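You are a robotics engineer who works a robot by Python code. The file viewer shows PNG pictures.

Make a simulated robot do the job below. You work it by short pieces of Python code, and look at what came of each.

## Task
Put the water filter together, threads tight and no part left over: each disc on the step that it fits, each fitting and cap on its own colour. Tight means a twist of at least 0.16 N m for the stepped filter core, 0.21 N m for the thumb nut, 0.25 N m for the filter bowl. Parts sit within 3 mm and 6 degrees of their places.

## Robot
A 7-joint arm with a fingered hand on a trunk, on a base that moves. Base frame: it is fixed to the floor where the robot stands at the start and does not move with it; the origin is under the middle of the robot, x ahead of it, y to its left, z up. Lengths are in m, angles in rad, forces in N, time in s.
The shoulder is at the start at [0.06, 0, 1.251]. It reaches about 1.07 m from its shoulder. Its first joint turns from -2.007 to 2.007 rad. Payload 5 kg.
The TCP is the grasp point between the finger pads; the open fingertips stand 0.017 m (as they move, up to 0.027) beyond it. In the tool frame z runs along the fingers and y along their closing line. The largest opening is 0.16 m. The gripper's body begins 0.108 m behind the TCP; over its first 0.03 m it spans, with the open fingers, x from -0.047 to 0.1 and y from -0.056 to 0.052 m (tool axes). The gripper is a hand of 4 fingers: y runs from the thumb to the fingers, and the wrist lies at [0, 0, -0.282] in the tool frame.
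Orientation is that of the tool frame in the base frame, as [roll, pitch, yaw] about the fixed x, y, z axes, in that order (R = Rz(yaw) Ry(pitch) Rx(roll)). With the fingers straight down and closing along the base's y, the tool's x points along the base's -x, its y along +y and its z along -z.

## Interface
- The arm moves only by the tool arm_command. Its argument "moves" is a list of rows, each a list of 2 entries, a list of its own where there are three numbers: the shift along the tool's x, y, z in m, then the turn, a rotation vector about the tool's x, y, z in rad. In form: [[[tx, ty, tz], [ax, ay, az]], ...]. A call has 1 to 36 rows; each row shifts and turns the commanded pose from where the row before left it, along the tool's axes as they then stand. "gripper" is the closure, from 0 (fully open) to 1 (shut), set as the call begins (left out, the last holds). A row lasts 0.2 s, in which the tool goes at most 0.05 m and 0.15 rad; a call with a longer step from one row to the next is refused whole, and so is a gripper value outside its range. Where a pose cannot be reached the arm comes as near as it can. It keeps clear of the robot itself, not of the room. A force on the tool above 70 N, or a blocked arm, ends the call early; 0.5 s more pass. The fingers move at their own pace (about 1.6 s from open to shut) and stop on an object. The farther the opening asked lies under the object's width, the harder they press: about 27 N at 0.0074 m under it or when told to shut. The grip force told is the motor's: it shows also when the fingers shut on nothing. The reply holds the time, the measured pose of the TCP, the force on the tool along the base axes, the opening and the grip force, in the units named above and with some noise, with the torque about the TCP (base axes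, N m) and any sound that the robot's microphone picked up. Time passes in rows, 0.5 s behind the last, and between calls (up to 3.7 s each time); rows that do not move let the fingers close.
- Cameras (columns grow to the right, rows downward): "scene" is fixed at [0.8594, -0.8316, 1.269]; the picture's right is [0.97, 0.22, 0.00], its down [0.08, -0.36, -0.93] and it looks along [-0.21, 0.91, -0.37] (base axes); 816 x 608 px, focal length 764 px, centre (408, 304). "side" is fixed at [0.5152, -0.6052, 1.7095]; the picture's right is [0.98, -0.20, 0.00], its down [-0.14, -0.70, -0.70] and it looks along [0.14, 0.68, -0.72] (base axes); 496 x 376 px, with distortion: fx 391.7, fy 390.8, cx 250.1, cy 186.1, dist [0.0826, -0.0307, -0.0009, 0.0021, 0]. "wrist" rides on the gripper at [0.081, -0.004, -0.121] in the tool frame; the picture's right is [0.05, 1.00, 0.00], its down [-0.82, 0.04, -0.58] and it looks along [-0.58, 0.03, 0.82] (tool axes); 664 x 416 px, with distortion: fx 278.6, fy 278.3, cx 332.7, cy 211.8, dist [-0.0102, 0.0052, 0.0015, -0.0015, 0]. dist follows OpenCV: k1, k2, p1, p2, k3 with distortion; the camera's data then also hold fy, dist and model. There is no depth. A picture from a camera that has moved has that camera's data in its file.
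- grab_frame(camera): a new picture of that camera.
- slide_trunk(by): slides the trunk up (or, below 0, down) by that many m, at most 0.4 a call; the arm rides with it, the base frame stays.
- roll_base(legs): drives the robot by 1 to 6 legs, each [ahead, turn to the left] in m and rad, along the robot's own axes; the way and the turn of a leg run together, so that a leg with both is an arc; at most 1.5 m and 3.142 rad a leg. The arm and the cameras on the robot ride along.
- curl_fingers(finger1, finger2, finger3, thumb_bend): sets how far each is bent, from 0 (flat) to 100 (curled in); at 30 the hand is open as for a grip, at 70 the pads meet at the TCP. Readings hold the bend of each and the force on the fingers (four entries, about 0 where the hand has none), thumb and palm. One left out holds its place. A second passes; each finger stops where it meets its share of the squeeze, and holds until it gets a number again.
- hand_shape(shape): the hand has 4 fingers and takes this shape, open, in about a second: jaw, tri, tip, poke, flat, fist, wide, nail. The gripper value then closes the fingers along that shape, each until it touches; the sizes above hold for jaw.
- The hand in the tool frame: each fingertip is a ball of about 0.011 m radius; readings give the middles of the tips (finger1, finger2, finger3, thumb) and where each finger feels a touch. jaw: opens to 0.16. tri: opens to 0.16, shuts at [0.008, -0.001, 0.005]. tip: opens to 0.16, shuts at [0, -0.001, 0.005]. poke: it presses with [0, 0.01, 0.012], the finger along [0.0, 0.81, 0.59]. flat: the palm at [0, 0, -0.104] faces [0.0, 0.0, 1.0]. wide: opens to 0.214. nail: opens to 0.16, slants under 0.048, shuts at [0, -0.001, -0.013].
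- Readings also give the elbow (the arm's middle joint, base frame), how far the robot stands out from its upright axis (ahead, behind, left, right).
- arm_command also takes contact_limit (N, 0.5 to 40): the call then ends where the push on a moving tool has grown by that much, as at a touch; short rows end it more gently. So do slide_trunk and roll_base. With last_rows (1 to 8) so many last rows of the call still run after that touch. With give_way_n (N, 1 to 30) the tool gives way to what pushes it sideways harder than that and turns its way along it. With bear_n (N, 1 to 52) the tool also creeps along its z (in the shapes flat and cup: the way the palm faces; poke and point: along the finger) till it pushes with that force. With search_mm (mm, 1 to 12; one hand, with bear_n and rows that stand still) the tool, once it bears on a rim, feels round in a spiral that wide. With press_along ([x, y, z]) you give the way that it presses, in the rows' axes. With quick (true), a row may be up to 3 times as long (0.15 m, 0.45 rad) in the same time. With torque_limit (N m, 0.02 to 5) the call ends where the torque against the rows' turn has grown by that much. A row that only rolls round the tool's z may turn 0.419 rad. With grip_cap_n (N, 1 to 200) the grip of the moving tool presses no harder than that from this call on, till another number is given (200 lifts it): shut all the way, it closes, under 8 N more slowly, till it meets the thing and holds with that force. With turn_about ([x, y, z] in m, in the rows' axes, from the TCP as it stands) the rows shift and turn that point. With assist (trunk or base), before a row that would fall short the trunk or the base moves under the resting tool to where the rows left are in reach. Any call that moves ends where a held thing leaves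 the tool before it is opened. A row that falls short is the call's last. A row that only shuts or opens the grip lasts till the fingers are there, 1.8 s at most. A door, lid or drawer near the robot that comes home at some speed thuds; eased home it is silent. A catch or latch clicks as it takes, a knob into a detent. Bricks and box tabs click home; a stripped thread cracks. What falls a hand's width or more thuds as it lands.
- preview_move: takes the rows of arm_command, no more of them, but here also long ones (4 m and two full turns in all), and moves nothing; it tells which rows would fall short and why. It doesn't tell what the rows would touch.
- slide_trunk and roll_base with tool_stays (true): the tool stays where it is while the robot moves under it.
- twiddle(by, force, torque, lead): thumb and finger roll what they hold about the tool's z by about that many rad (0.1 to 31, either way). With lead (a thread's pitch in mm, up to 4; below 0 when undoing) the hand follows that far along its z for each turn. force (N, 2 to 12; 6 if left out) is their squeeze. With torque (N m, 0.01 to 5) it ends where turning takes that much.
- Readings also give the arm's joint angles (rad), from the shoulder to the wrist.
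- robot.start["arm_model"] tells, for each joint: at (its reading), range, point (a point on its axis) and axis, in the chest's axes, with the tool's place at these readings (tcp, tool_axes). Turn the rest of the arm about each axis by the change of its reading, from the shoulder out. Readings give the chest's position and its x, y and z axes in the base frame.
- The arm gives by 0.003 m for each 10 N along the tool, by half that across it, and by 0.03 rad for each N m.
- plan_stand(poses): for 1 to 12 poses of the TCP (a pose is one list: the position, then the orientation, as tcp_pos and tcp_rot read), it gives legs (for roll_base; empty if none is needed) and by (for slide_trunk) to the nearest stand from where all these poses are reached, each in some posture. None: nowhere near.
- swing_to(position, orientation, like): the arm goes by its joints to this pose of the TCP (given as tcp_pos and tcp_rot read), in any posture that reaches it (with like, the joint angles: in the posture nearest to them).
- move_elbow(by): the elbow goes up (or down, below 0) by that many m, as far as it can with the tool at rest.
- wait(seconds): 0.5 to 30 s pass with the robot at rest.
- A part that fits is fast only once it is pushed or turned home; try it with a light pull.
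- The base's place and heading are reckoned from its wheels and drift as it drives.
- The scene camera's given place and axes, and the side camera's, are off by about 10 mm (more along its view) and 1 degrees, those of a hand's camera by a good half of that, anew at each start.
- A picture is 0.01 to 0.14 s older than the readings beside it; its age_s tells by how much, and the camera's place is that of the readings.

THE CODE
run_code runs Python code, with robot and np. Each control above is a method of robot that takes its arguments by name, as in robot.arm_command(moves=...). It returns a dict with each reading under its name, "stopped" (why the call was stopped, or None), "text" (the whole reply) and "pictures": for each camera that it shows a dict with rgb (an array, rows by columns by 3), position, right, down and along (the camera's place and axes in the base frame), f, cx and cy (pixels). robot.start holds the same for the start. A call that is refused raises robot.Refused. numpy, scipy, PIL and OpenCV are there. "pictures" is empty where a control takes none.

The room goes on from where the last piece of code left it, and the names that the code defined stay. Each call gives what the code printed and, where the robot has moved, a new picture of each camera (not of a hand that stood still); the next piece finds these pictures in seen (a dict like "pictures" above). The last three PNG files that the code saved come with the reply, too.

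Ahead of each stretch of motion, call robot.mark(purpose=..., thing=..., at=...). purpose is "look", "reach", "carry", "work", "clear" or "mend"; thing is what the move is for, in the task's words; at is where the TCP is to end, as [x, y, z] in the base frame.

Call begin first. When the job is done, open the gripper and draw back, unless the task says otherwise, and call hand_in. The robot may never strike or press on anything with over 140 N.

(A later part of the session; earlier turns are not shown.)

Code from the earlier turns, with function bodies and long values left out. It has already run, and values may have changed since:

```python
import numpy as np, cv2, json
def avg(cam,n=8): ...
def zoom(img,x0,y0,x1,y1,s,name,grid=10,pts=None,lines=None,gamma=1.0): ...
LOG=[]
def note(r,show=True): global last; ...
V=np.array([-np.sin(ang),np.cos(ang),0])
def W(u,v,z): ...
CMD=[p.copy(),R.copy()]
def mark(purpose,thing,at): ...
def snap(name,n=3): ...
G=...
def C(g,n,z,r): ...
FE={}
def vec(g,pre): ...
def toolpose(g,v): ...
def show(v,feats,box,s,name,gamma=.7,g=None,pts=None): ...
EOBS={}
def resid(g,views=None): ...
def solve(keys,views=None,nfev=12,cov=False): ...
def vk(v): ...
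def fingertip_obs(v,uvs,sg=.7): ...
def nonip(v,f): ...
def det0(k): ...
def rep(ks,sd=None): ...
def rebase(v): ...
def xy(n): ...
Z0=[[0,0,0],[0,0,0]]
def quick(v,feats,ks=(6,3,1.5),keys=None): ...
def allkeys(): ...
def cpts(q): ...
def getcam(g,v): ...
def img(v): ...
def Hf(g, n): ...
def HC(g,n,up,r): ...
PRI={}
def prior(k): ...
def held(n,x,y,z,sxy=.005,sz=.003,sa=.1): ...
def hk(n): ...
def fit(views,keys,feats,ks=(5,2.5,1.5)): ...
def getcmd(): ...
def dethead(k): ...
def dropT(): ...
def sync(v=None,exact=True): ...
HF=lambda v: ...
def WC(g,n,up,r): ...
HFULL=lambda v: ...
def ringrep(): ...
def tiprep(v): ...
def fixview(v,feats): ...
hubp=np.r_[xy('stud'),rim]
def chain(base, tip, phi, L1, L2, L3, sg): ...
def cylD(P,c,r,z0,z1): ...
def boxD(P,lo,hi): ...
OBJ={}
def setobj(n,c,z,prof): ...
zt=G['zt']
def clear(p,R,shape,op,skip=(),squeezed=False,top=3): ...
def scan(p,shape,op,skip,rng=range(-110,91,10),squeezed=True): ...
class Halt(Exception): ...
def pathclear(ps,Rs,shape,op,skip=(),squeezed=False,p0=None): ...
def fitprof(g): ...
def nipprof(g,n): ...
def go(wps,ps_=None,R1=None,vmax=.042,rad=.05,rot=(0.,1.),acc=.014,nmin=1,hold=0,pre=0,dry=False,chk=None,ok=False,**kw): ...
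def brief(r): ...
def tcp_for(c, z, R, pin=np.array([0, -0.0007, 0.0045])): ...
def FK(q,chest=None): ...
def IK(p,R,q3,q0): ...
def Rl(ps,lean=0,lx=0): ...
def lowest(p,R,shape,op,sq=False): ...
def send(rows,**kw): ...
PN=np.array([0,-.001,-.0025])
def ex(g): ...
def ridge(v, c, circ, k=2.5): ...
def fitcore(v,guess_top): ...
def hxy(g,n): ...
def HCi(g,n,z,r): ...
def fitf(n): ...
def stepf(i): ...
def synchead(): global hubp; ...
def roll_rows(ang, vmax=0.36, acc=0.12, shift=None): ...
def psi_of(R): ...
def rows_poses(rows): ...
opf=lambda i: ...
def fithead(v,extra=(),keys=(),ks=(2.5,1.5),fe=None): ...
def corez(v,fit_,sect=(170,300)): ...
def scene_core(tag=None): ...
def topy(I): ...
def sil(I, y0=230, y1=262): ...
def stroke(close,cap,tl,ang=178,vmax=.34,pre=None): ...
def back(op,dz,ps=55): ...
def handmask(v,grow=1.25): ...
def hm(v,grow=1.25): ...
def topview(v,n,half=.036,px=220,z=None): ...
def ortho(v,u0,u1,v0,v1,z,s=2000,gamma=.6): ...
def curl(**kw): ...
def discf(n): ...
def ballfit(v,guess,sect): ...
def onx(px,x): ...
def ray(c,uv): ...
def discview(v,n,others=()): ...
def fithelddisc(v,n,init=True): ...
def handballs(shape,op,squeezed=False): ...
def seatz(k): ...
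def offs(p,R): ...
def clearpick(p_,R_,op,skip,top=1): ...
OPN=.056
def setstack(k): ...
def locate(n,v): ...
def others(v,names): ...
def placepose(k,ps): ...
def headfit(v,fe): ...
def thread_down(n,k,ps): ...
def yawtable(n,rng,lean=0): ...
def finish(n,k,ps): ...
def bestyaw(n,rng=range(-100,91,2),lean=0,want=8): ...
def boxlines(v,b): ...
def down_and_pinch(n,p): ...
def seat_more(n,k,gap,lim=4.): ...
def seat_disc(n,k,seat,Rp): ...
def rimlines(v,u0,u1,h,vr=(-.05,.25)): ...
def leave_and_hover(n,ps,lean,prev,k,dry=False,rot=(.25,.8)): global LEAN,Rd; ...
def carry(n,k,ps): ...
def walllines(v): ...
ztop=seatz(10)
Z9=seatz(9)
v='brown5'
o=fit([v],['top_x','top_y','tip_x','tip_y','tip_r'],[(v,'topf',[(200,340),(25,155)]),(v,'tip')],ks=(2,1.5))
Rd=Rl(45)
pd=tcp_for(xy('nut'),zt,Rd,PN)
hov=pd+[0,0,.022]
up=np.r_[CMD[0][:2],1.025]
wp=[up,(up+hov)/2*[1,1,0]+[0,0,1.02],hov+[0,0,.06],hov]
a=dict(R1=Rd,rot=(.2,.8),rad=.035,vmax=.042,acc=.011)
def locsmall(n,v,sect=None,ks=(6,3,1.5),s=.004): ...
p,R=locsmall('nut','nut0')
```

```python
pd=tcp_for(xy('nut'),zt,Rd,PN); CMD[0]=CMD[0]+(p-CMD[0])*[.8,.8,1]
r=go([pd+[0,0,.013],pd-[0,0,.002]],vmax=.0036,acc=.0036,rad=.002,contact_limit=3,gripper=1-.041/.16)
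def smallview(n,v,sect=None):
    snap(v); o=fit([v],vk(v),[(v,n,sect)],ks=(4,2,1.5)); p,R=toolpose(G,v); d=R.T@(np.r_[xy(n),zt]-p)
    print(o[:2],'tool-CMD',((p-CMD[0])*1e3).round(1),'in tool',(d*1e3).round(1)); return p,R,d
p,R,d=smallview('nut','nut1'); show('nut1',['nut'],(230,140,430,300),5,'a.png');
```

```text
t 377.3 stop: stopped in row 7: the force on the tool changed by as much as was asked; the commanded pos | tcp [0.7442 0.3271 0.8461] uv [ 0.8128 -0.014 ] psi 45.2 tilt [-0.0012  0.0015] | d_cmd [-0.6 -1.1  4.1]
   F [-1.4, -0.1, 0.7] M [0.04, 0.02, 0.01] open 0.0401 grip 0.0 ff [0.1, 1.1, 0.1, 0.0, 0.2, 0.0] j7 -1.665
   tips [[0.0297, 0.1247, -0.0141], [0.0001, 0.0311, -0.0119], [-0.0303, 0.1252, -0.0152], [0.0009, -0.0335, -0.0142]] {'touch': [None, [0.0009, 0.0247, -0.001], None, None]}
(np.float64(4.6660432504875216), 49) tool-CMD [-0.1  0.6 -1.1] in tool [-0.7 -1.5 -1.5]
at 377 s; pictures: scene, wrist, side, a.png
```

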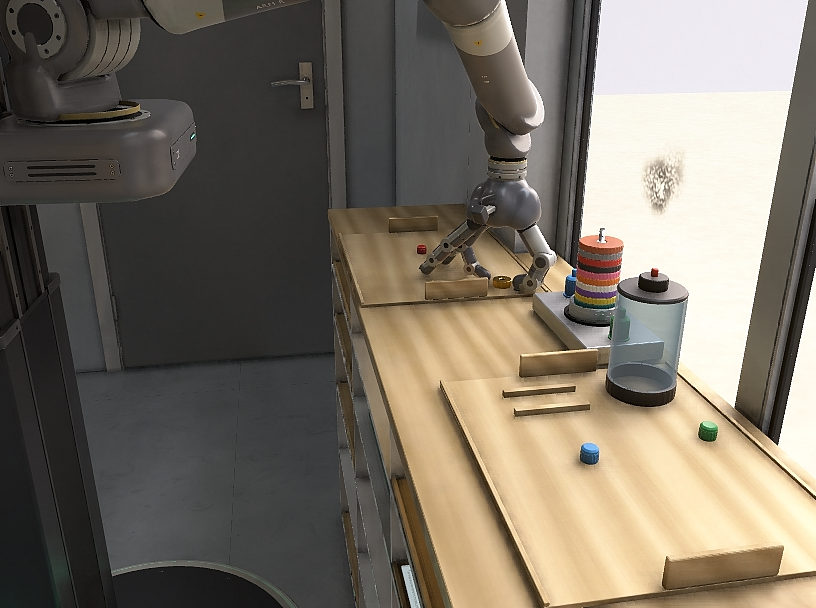

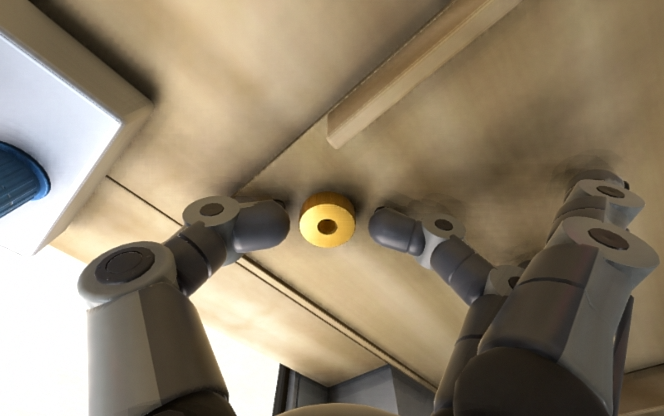

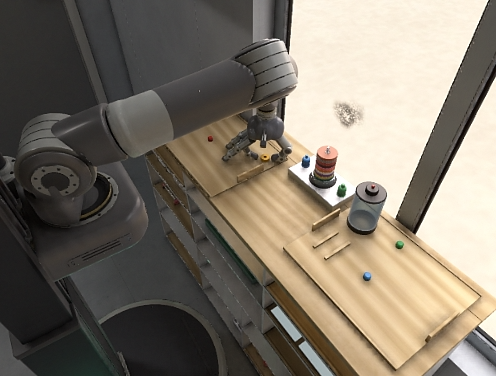

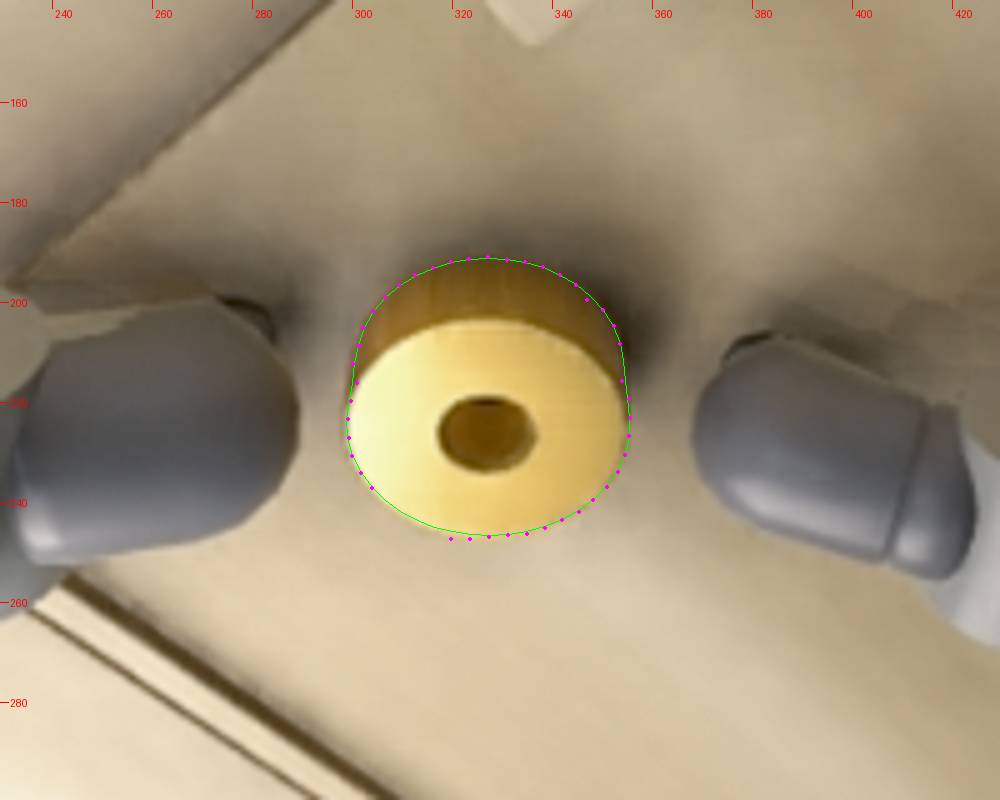

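```python
CMD[:]=getcmd()
r=send([[[-.0005,0,.0008],[0,0,0]],[[0,0,.0007],[0,0,0]],Z0,Z0],gripper=1-.016/.16,grip_cap_n=10)
snap('nut2'); show('nut2',['nut'],(230,140,430,300),5,'a.png');
```

```text
t 378.6 stop:  | tcp [0.7427 0.3285 0.8464] uv [ 0.812  -0.0121] psi 45.1 tilt [-0.0171  0.0074] | d_cmd [-2.3  0.5  2.4]
   F [-2.4, 1.0, 4.9] M [0.18, 0.58, 0.01] open 0.0254 grip 10.3 ff [2.9, 7.3, 2.8, 0.0, 7.4, 0.0] j7 -1.682
   tips [[0.0298, 0.1145, -0.0079], [0.0, 0.0234, -0.0122], [-0.03, 0.1149, -0.0081], [0.0004, -0.0249, -0.0152]] {'mean force': [-1.35, 0.42, 2.4], 'touch': [[0.0306, 0.1149, 0.0014], [0.0009, 0.0152, -0.0129], [-0.0298, 0.1152, 0.0019], [-0.001, -0.0139, -0.0135]]}
at 379 s; pictures: scene, wrist, side, a.png
```

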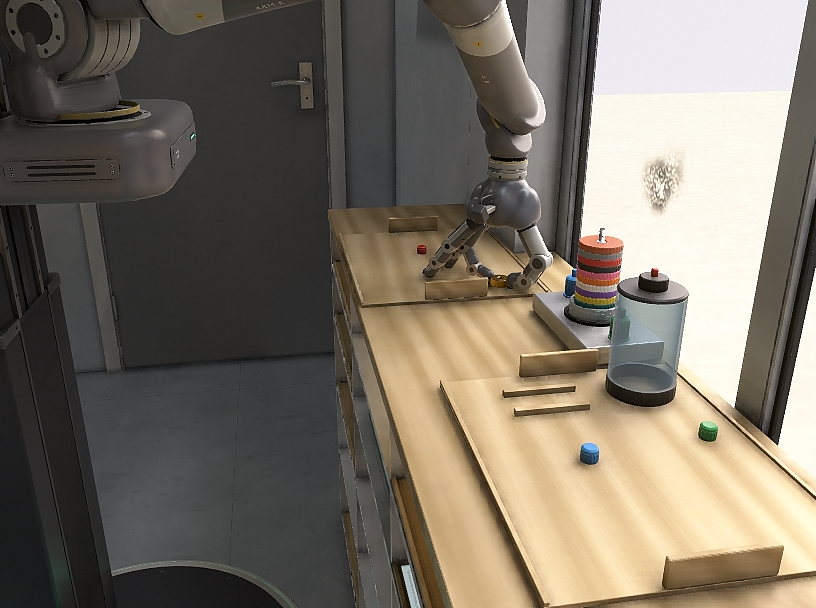

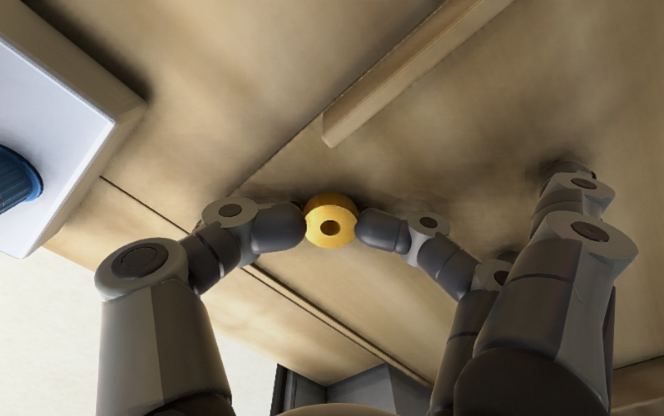

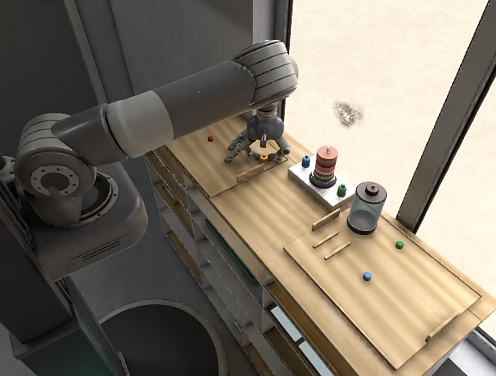

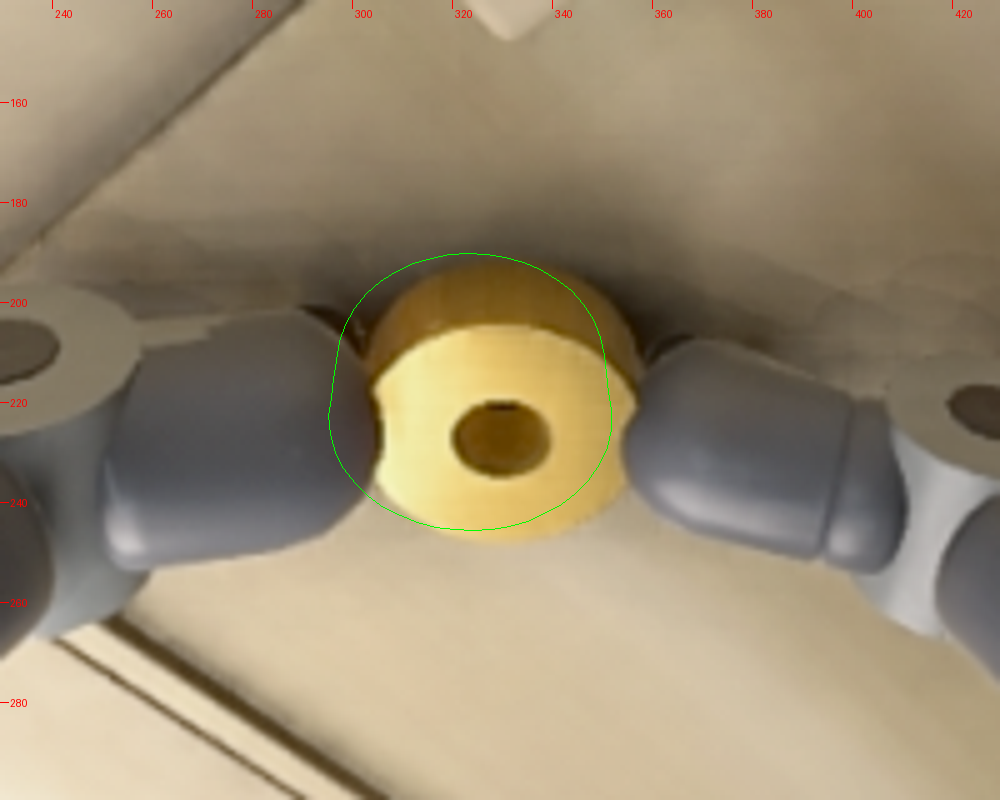

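```python
OBJ.pop('nut',None)
mark('carry','thumb nut',np.r_[hubp[:2],ztop+.005])
r=send([[list(CMD[1].T@np.array([0,0,z])),[0,0,0]] for z in(.003,.006,.008,.008,.006)])
def fitnut(v,init=True):
    if init: held('hw',0,.0005,-.0015,sxy=.003,sz=.0015,sa=.08)
    FE['hw']=('hull',lambda g:[HC(g,'hw',0,.0146),HC(g,'hw',.0005,.015),HC(g,'hw',g['nut_h']-.0005,.015),HC(g,'hw',g['nut_h'],.0146)],{'mode':'chroma','thr':4})
    FE['hw_t']=('hull',lambda g:[HC(g,'hw',g['nut_h'],.0147)],{'mode':'rgb'})
    FE['hw_h']=('hull',lambda g:[HC(g,'hw',g['nut_h'],g['nut_hr'])],{'mode':'rgb'})
    T='T'+v; o=fit([T],hk('hw')+['nut_hr'],[(T,'hw',[(195,345),(45,135)]),(T,'hw_t',[(215,325)]),(T,'hw_h')],ks=(4,2,1.5))
    print('held',o[:2],{k:(round(G[k]*1e3,2),round(o[2][k]*1e3,2)) for k in o[2]})
    im=show(T,['hw','hw_t','hw_h'],(280,175,380,265),8,None,gamma=1); dropT(); return im
G['nut_hr']=.005; PRI['nut_hr']=(.005,.0005)
snap('nut3'); fitnut('nut3').save('a.png')
```

```text
t 380.0 stop:  | tcp [0.7447 0.3277 0.8768] uv [ 0.8135 -0.0136] psi 45.2 tilt [-0.0008  0.0024] | d_cmd [-0.3 -0.3  1.8]
   F [-0.6, 0.5, 0.4] M [0.0, -0.01, 0.0] open 0.0248 grip 10.2 ff [0.1, 7.7, 0.0, 0.0, 7.6, 0.0] j7 -1.689
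   tips [[0.0294, 0.0967, 0.0046], [0.0, 0.0234, -0.0122], [-0.0304, 0.0956, 0.0037], [-0.0001, -0.0245, -0.0142]] {'touch': [None, [0.0014, 0.0151, -0.0118], None, [-0.0009, -0.0142, -0.0136]]}
held (np.float64(7.1268600601938585), 79) {'hw_x': (np.float64(0.01), np.float64(0.39)), 'hw_y': (np.float64(-0.18), np.float64(0.13)), 'hw_z': (np.float64(-2.62), np.float64(0.46)), 'hw_a': (np.float64(1.76), np.float64(10.29)), 'hw_b': (np.float64(21.31), np.float64(7.29)), 'nut_hr': (np.float64(5.22), np.float64(0.06))}
at 380 s; pictures: scene, wrist, side, a.png
```

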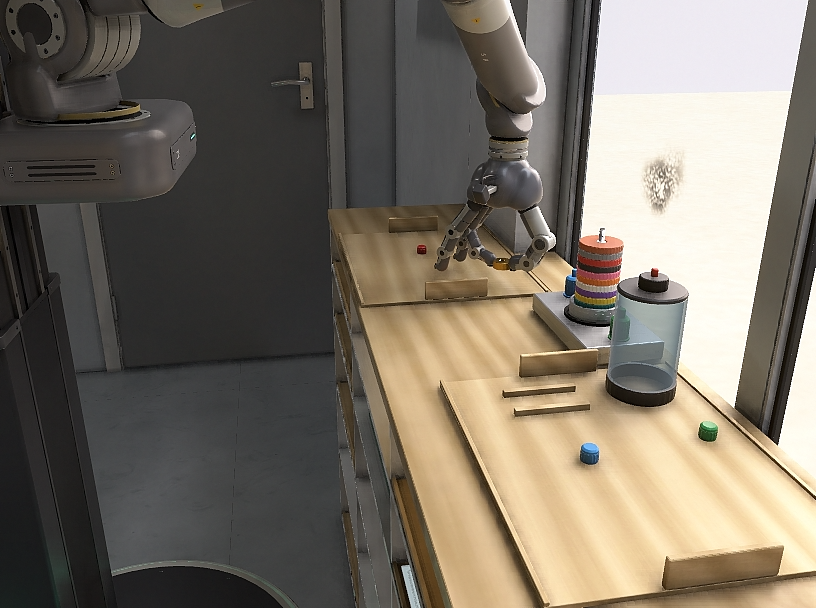

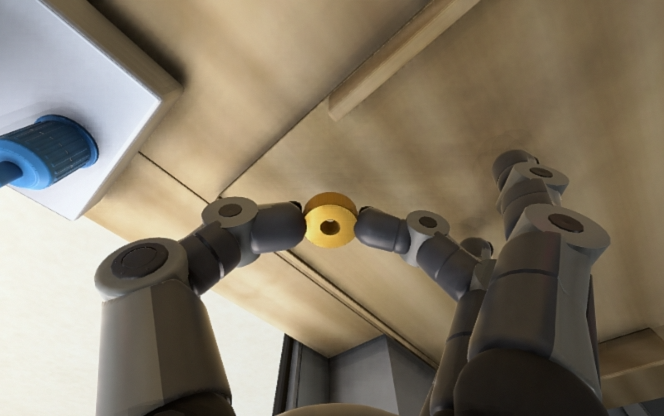

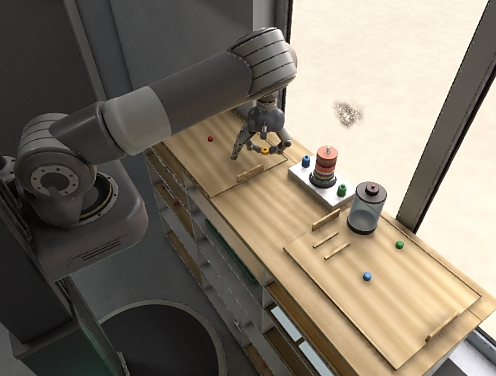

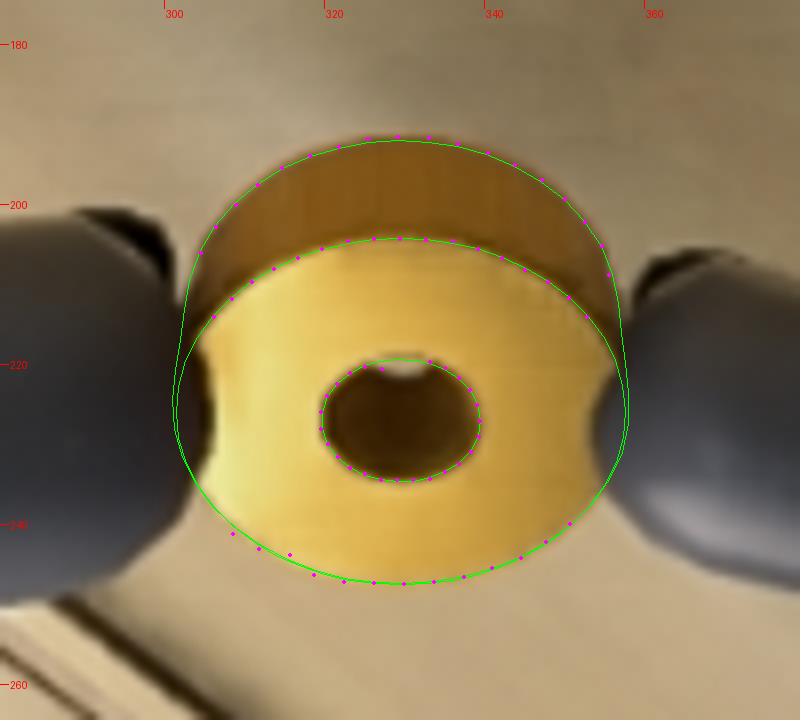

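```python
tipz=G['zh']+G['st_top']; tipxy=np.array([G['tip_x'],G['tip_y']])
def nutpose(zb,ps):
    o_,Ro=Hf(G,'hw'); R=Rl(ps); return np.r_[tipxy,zb]-R@o_,R
hovp,Rp=nutpose(tipz+.007,66)
wp=[CMD[0]+[0,0,.075]-.01*V,W(.85,-.11,1.025),hovp+[0,0,.012],hovp]
go(wp,R1=Rp,rot=(.1,.85),rad=.04,vmax=.036,acc=.009,chk=('nail2',.03,[],True))
v='nut4'; snap(v); im=fitnut(v,False); im.save('a.png')
p,R=headfit(v,[('rs',[(150,390)]),('mg',),('mb',[(250,400)])]); c=offs(p,R)
show(v,['rs','mg','mb','topf','tip'],(200,60,460,270),4,'b.png');
```

```text
12 rows; clearance [(13.0, 'pane', 'th', 12), (17.0, 'core', 'f2', 12), (24.9, 'stack', 'th', 12), (39.3, 'rimB', 'th', 1)]
every row is in reach
t 382.9 stop:  | tcp [0.8912 0.1822 0.9978] uv [ 0.8858 -0.2071] psi 65.7 tilt [0.0006 0.    ] | d_cmd [-1.2  0.6 -0.4]
   F [0.6, 0.1, 0.5] M [0.03, -0.03, -0.01] open 0.0248 grip 9.7 ff [0.0, 7.5, 0.0, 0.0, 7.6, 0.0] j7 -2.637
   tips [[0.0294, 0.0967, 0.0046], [0.0, 0.0234, -0.0122], [-0.0304, 0.0956, 0.0037], [-0.0001, -0.0245, -0.0142]] {'touch': [None, [0.0013, 0.0149, -0.0112], None, [-0.0009, -0.0154, -0.0126]]}
held (np.float64(6.757119935782242), 74) {'hw_x': (np.float64(-0.04), np.float64(0.38)), 'hw_y': (np.float64(-0.2), np.float64(0.12)), 'hw_z': (np.float64(-2.53), np.float64(0.45)), 'hw_a': (np.float64(-2.58), np.float64(9.5)), 'hw_b': (np.float64(23.94), np.float64(7.25)), 'nut_hr': (np.float64(5.22), np.float64(0.07))}
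nut4 (np.float64(5.995750262714792), 91) head moved [np.float64(-0.1), np.float64(-0.02), np.float64(-0.09)] tool-CMD [-0.4  0.5 -0.6]
hub uv 0.8865346508138533 -0.20797503679561513 ang -0.008203972748288631 core_z 0.0
   disc-hub xy [-0.02  0.4 ] bottom above plate 132.1 tilt [ -2. -25.]
at 383 s; pictures: scene, wrist, side, a.png, b.png
```

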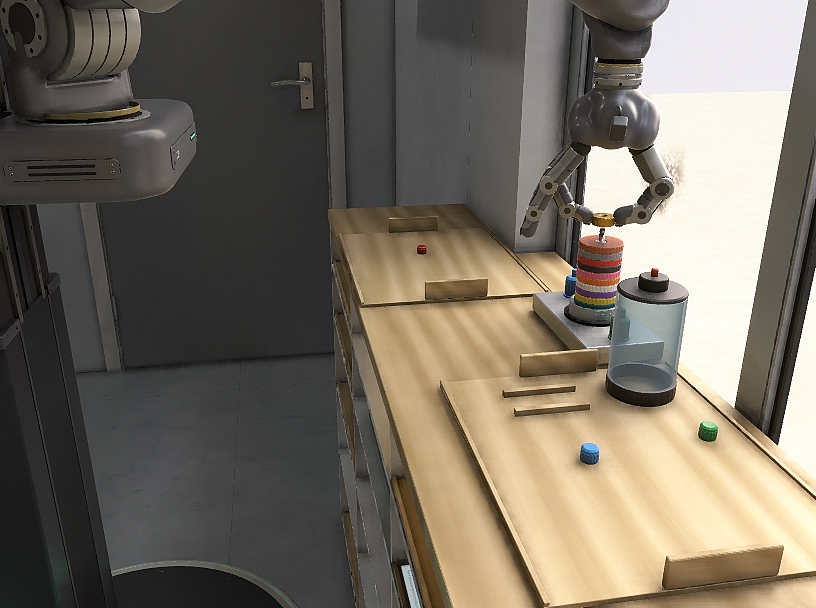

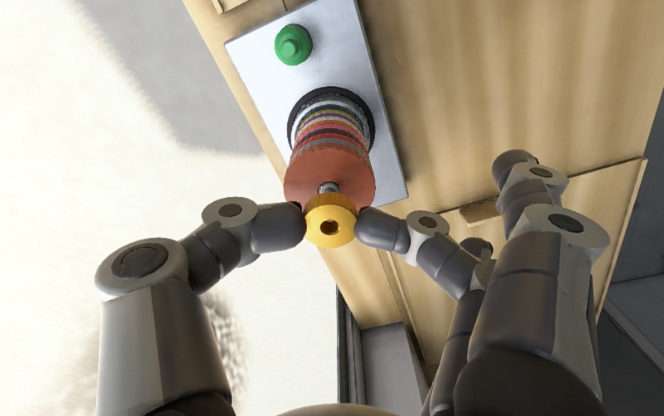

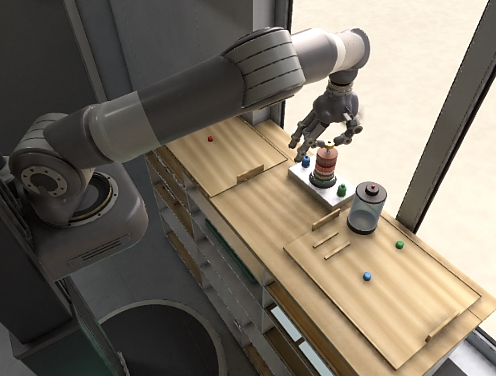

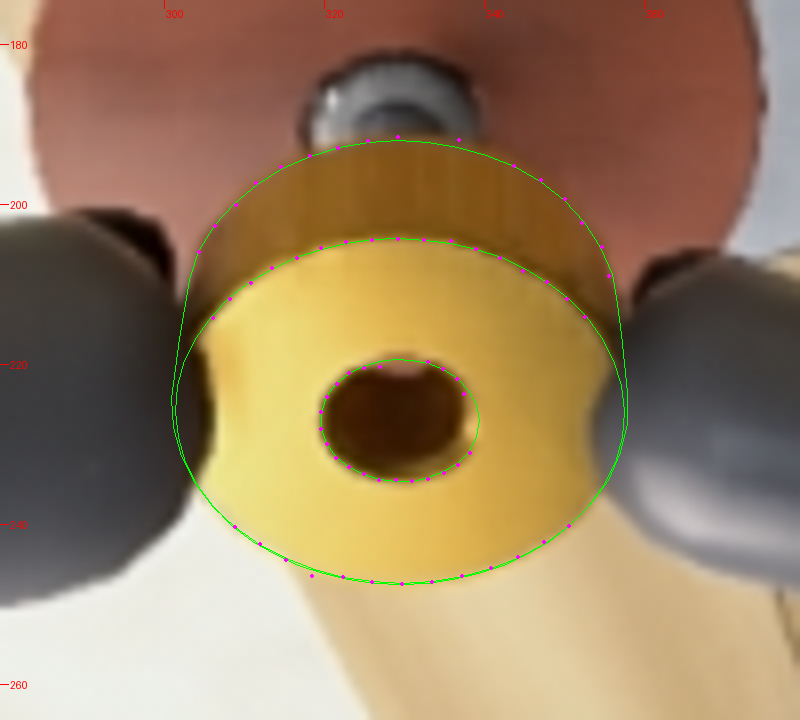

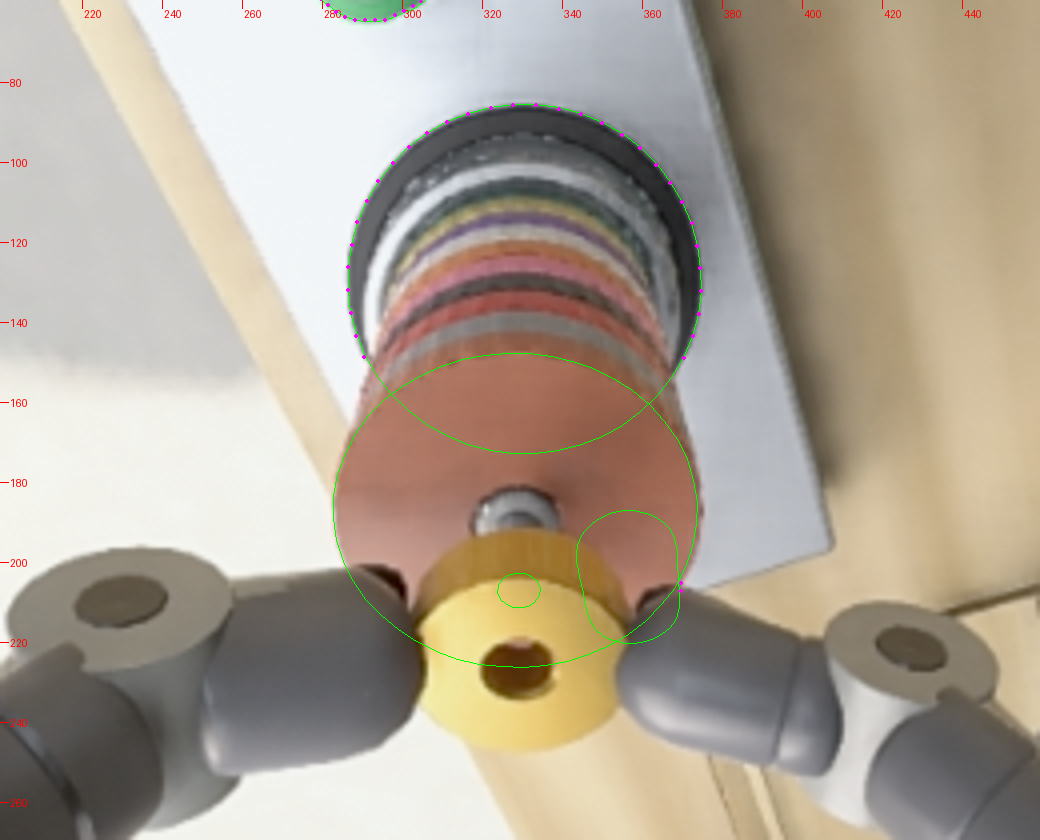

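```python
CMD[0]=CMD[0]+(p-CMD[0])*[.7,.7,1]
end,Rp=nutpose(ztop+.002,66); first,_=nutpose(tipz+.003,66)
mark('work','thumb nut',end)
r=go([first,end],R1=Rp,vmax=.0024,acc=.0024,rad=.001,contact_limit=2.5)
v='nut5'; snap(v); im=fitnut(v,False); im.save('a.png')
p,R=fithead(v,fe=[('rs',[(160,380)]),('mg',)]); c=offs(p,R); print('gap to step',(c[2]-ztop)*1e3)
q,_=avg('scene',6); zoom(q['rgb'],560,190,650,270,10,'b.png');
```

```text
t 385.5 stop: stopped in row 10: the force on the tool changed by as much as was asked; the commanded po | tcp [0.8927 0.1805 0.9792] uv [ 0.8864 -0.2092] psi 66.2 tilt [-0.0006 -0.    ] | d_cmd [ 0.3 -1.   4. ]
   F [0.4, 0.2, 0.3] M [-0.03, 0.04, -0.03] open 0.0247 grip 10.2 ff [0.1, 7.9, 0.0, 0.0, 8.0, 0.1] j7 -2.628
   tips [[0.0294, 0.0967, 0.0046], [0.0, 0.0234, -0.0122], [-0.0304, 0.0956, 0.0037], [-0.0001, -0.0245, -0.0142]] {'touch': [None, [0.0011, 0.0153, -0.0123], None, [-0.0013, -0.0148, -0.0137]]}
held (np.float64(23.896602316185476), 66) {'hw_x': (np.float64(1.55), np.float64(0.4)), 'hw_y': (np.float64(-1.08), np.float64(0.17)), 'hw_z': (np.float64(-3.16), np.float64(0.55)), 'hw_a': (np.float64(40.51), np.float64(12.5)), 'hw_b': (np.float64(75.19), np.float64(8.52)), 'nut_hr': (np.float64(4.85), np.float64(0.07))}
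nut5 (np.float64(6.791693224179417), 83) tool-CMD [-0.02  1.15 -0.51] hub in tool [-0.05  0.39  0.  ] {}
   disc-hub xy [ 1.5  -1.58] bottom above plate 113.9 tilt [ 41. -74.]
gap to step 6.082373139281616
at 386 s; pictures: scene, wrist, side, a.png, b.png
```

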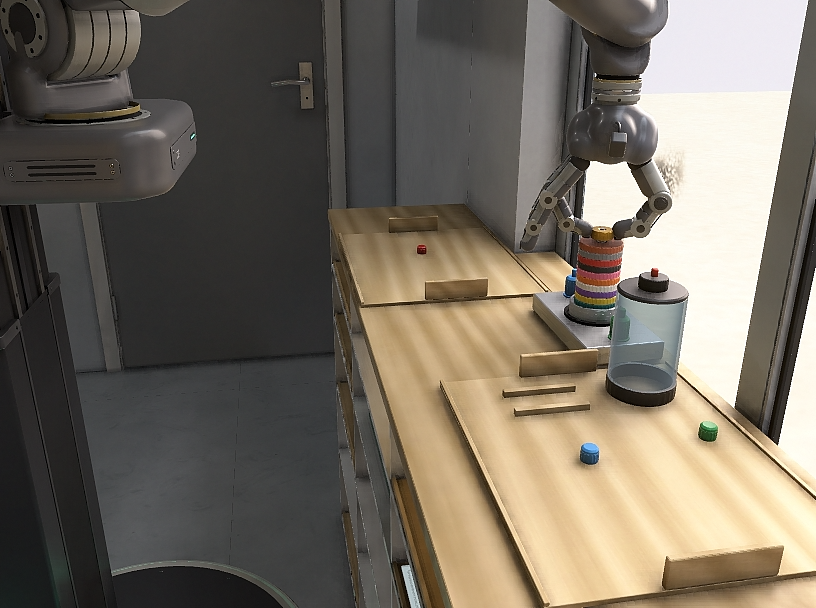

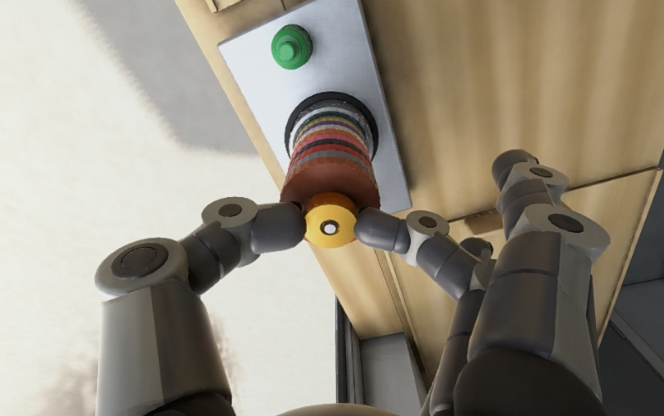

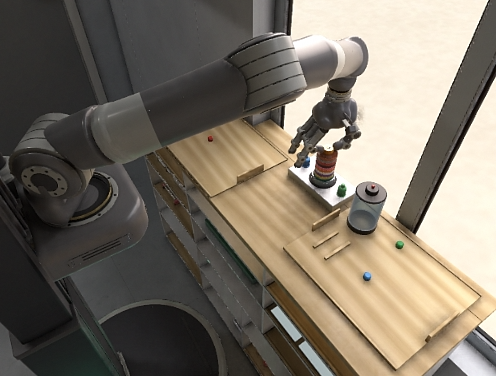

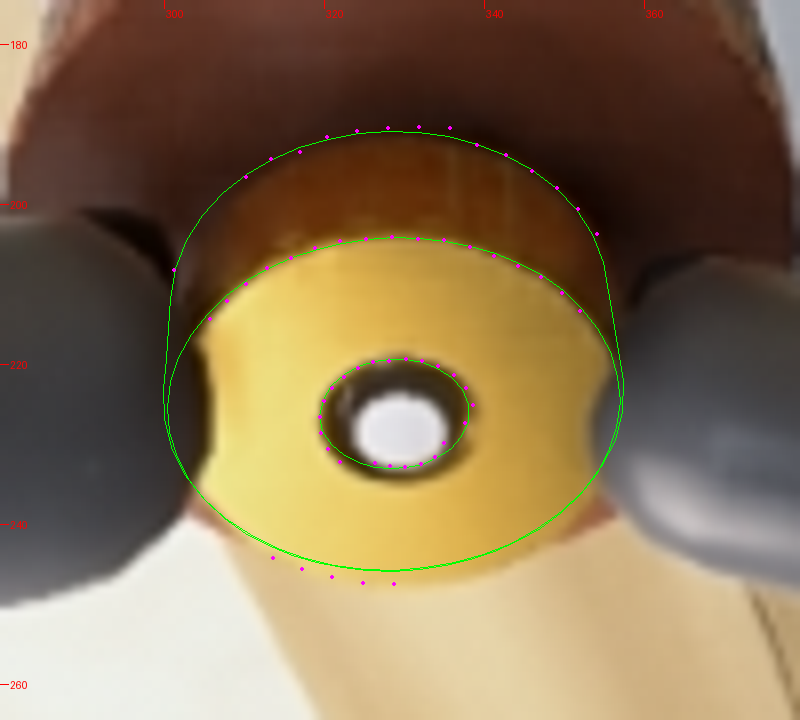

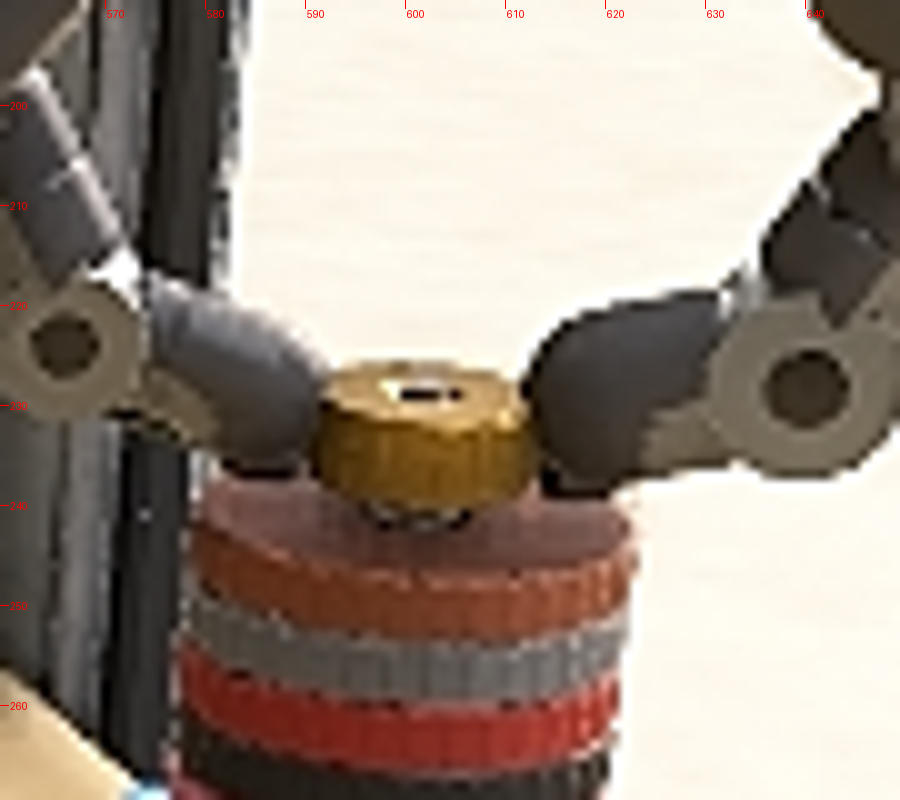

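```python
held('hw',0,-.0002,-.00255); CMD[:]=getcmd()
print('cmd',CMD[0],'axis',tipxy, 'tool fit',p)
ang=psi_of(CMD[1])+23
rows=[[[0,0,.0012],[0,0,0]]]+roll_rows(np.radians(ang),vmax=.26,acc=.1)
ps_=[];Rs_=[]
for a_ in np.linspace(0,ang,12): print(round(psi_of(CMD[1])-a_),clear(CMD[0],Rl(psi_of(CMD[1])-a_),'nail2',.026,['stack','core'],True,1),end=' ')
print()
r=send(rows,torque_limit=.12)
snap('nut6'); zoom(img('nut6'),270,160,390,270,7,'a.png')
q,_=avg('scene',6); zoom(q['rgb'],560,190,650,270,10,'b.png');
```

```text
cmd [0.8931 0.1808 0.9791] axis [0.8926 0.1816] tool fit [0.8927 0.1817 0.9787]
66 [(13.5, 'pane', 'th')] 58 [(17.8, 'pane', 'th')] 50 [(23.3, 'pane', 'th')] 42 [(27.1, 'pane', 'body')] 34 [(28.9, 'pane', 'body')] 26 [(31.4, 'pane', 'body')] 17 [(32.1, 'pane', 'wrist')] 9 [(32.1, 'pane', 'wrist')] 1 [(32.1, 'pane', 'wrist')] -7 [(28.8, 'pane', 'box')] -15 [(22.2, 'pane', 'f3')] -23 [(7.0, 'pane', 'f3')] 
t 387.8 stop:  | tcp [0.8923 0.1819 0.9784] uv [ 0.8866 -0.2078] psi -22.9 tilt [-0.001  -0.0004] | d_cmd [-0.8  1.1  0.5]
   F [-0.7, 2.1, 1.2] M [-0.05, -0.02, 0.04] open 0.0248 grip 9.9 ff [0.0, 9.5, 0.0, 0.1, 7.4, 0.0] j7 -1.094
   tips [[0.0294, 0.0967, 0.0046], [0.0, 0.0234, -0.0122], [-0.0304, 0.0956, 0.0037], [0.0004, -0.0249, -0.0149]] {'touch': [None, [0.0005, 0.0155, -0.0118], None, [-0.001, -0.0134, -0.014]]}
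at 388 s; pictures: scene, wrist, side, a.png, b.png
```

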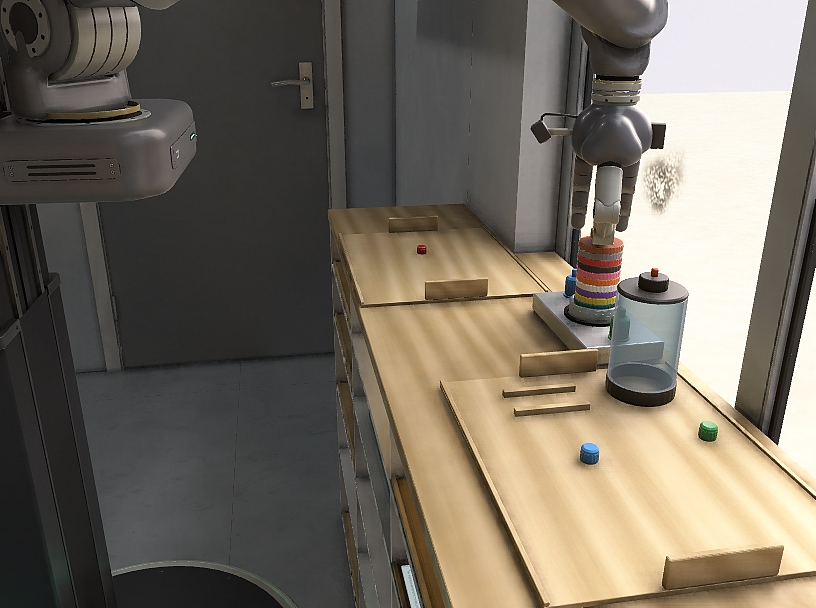

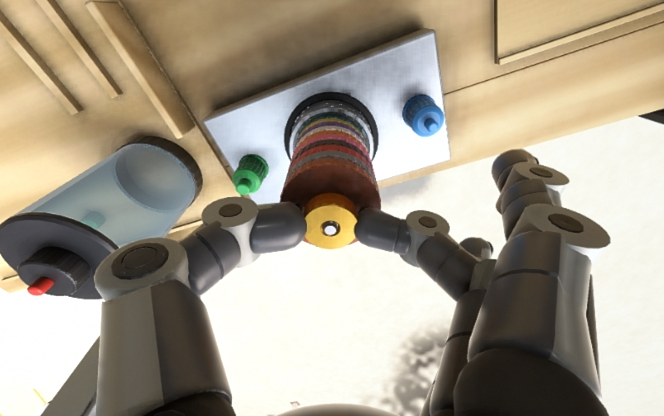

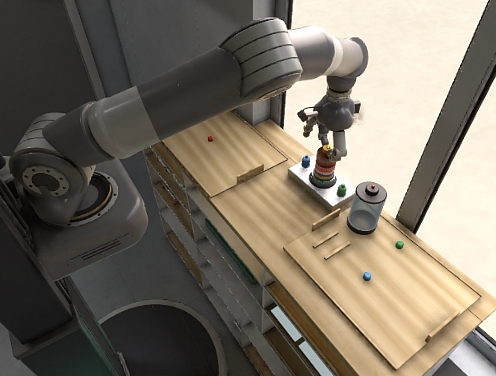

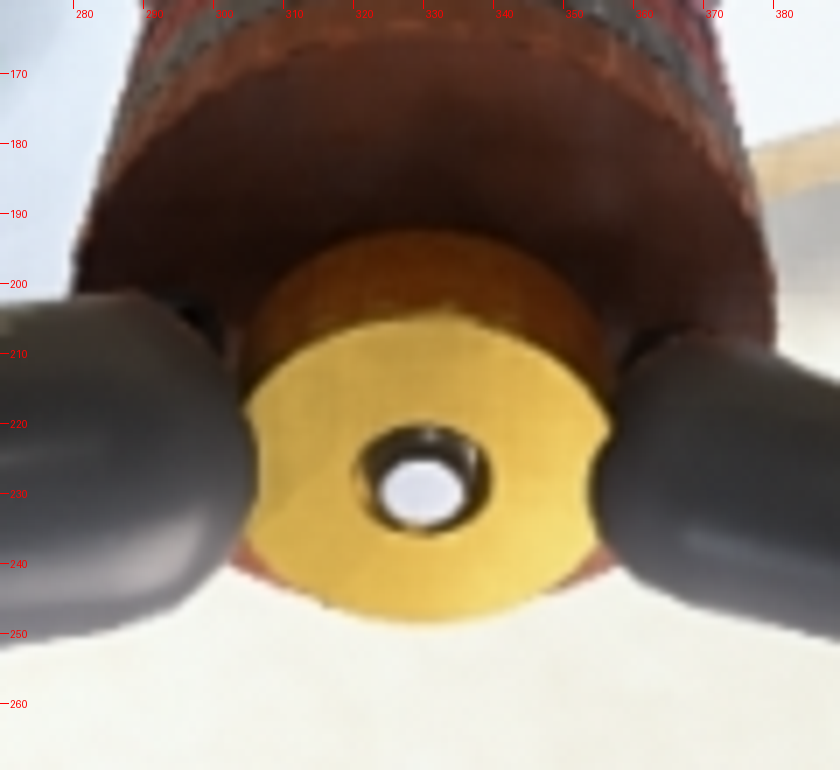

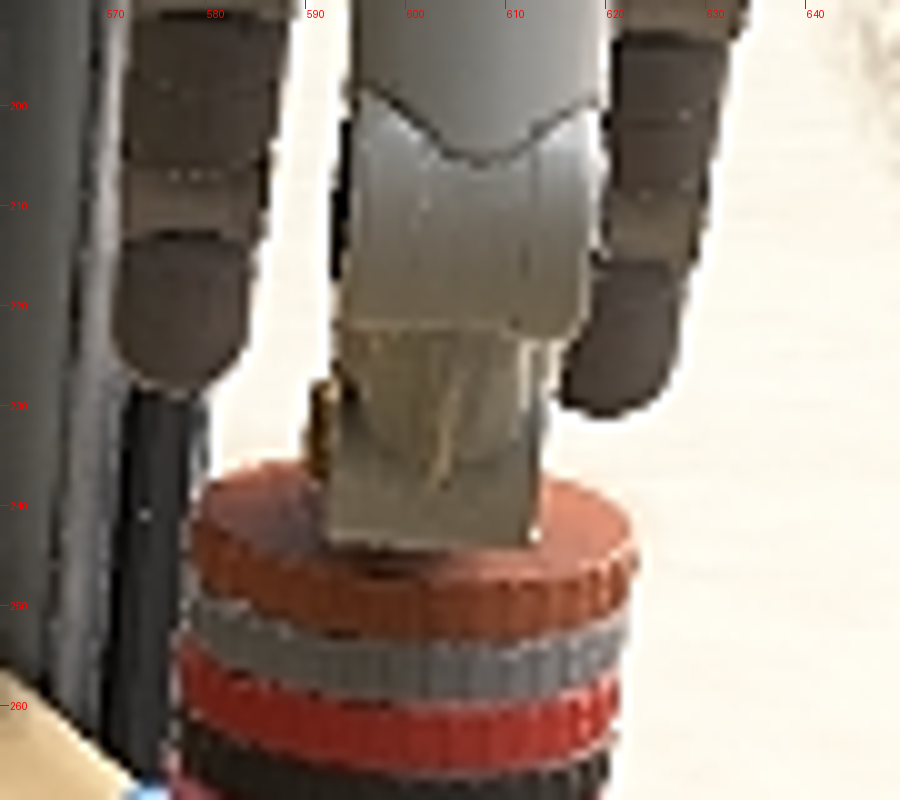

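```python
G['nz']=ztop+.005; PRI['nz']=(G['nz'],.003)
FE['nt']=('hull',lambda g:[C(g,'tip',g['nz']+g['nut_h'],.0147)],{'mode':'rgb'})
def nutz(v,save=None):
    snap(v,4); PRI['nz']=(G['nz'],.002)
    o=fit([v],vk(v)+['nz'],[(v,'rs',[(190,350)]),(v,'mg'),(v,'tip'),(v,'nt',[(215,325),(60,120)])],ks=(2.5,1.5)); p,R=toolpose(G,v)
    print(v,o[:2],'nut gap %.2f +- %.2f'%((G['nz']-ztop)*1e3,o[2]['nz']*1e3),'tool-axis',((p[:2]-tipxy)*1e3).round(1),'tool z-ztop %.1f'%((p[2]-ztop)*1e3),'CMD z-ztop %.1f'%((CMD[0][2]-ztop)*1e3))
    if save: show(v,['tip','nt','topf'],(270,160,390,270),7,save,gamma=.9)
    return p,R
def nback(dz=0,ps=72,op=.034):
    return send([Z0]+roll_rows(-np.radians(ps-psi_of(CMD[1])),vmax=.41,acc=.17)+([[[0,0,dz],[0,0,0]]] if dz else []),gripper=1-op/.16)
def nstroke(cap=10,tl=.11,ps=-22,close=.016,vmax=.34):
    return send([Z0]+roll_rows(np.radians(psi_of(CMD[1])-ps),vmax=vmax,acc=.14),gripper=1-close/.16,grip_cap_n=cap,torque_limit=tl)
p,R=nutz('nut6')
nback(.001); p,R=nutz('nut7','a.png')
r=nstroke(); p,R=nutz('nut8','b.png')
```

```text
nut6 (np.float64(14.392649233359727), 113) nut gap 5.34 +- 0.14 tool-axis [-0.6 -0. ] tool z-ztop 2.3 CMD z-ztop 2.2
t 390.5 stop:  | tcp [0.8925 0.1815 0.9766] uv [ 0.8866 -0.2082] psi 72.1 tilt [0.0005 0.0011] | d_cmd [-0.6  0.7 -0.3]
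   F [0.9, 0.0, 0.5] M [-0.01, -0.02, 0.0] open 0.0339 grip 0.1 ff [0.1, 0.1, 0.1, 0.0, 0.1, 0.0] j7 -2.73
   tips [[0.0299, 0.1235, -0.0151], [-0.0001, 0.0279, -0.012], [-0.029, 0.1251, -0.0149], [0.0004, -0.0285, -0.0144]] {}
nut7 (np.float64(11.863193815708161), 120) nut gap 5.33 +- 0.14 tool-axis [-0.5  0.1] tool z-ztop 0.0 CMD z-ztop 1.2
t 393.1 stop:  | tcp [0.8924 0.1817 0.9764] uv [ 0.8866 -0.208 ] psi -22.5 tilt [-0.0019 -0.0017] | d_cmd [-0.7  0.9 -0.5]
   F [-1.5, 2.2, 0.9] M [0.02, -0.02, 0.02] open 0.0252 grip 10.5 ff [0.1, 8.5, 0.1, 0.1, 6.6, 0.0] j7 -1.1
   tips [[0.0301, 0.0953, 0.0047], [0.0001, 0.0232, -0.0131], [-0.0304, 0.0952, 0.0052], [0.0, -0.0251, -0.0148]] {'touch': [None, [0.0008, 0.0152, -0.0125], None, [-0.0004, -0.015, -0.0151]]}
nut8 (np.float64(15.481589521011665), 115) nut gap 5.09 +- 0.14 tool-axis [-0.2  0.2] tool z-ztop 0.3 CMD z-ztop 1.2
at 393 s; pictures: scene, wrist, side, a.png, b.png
```

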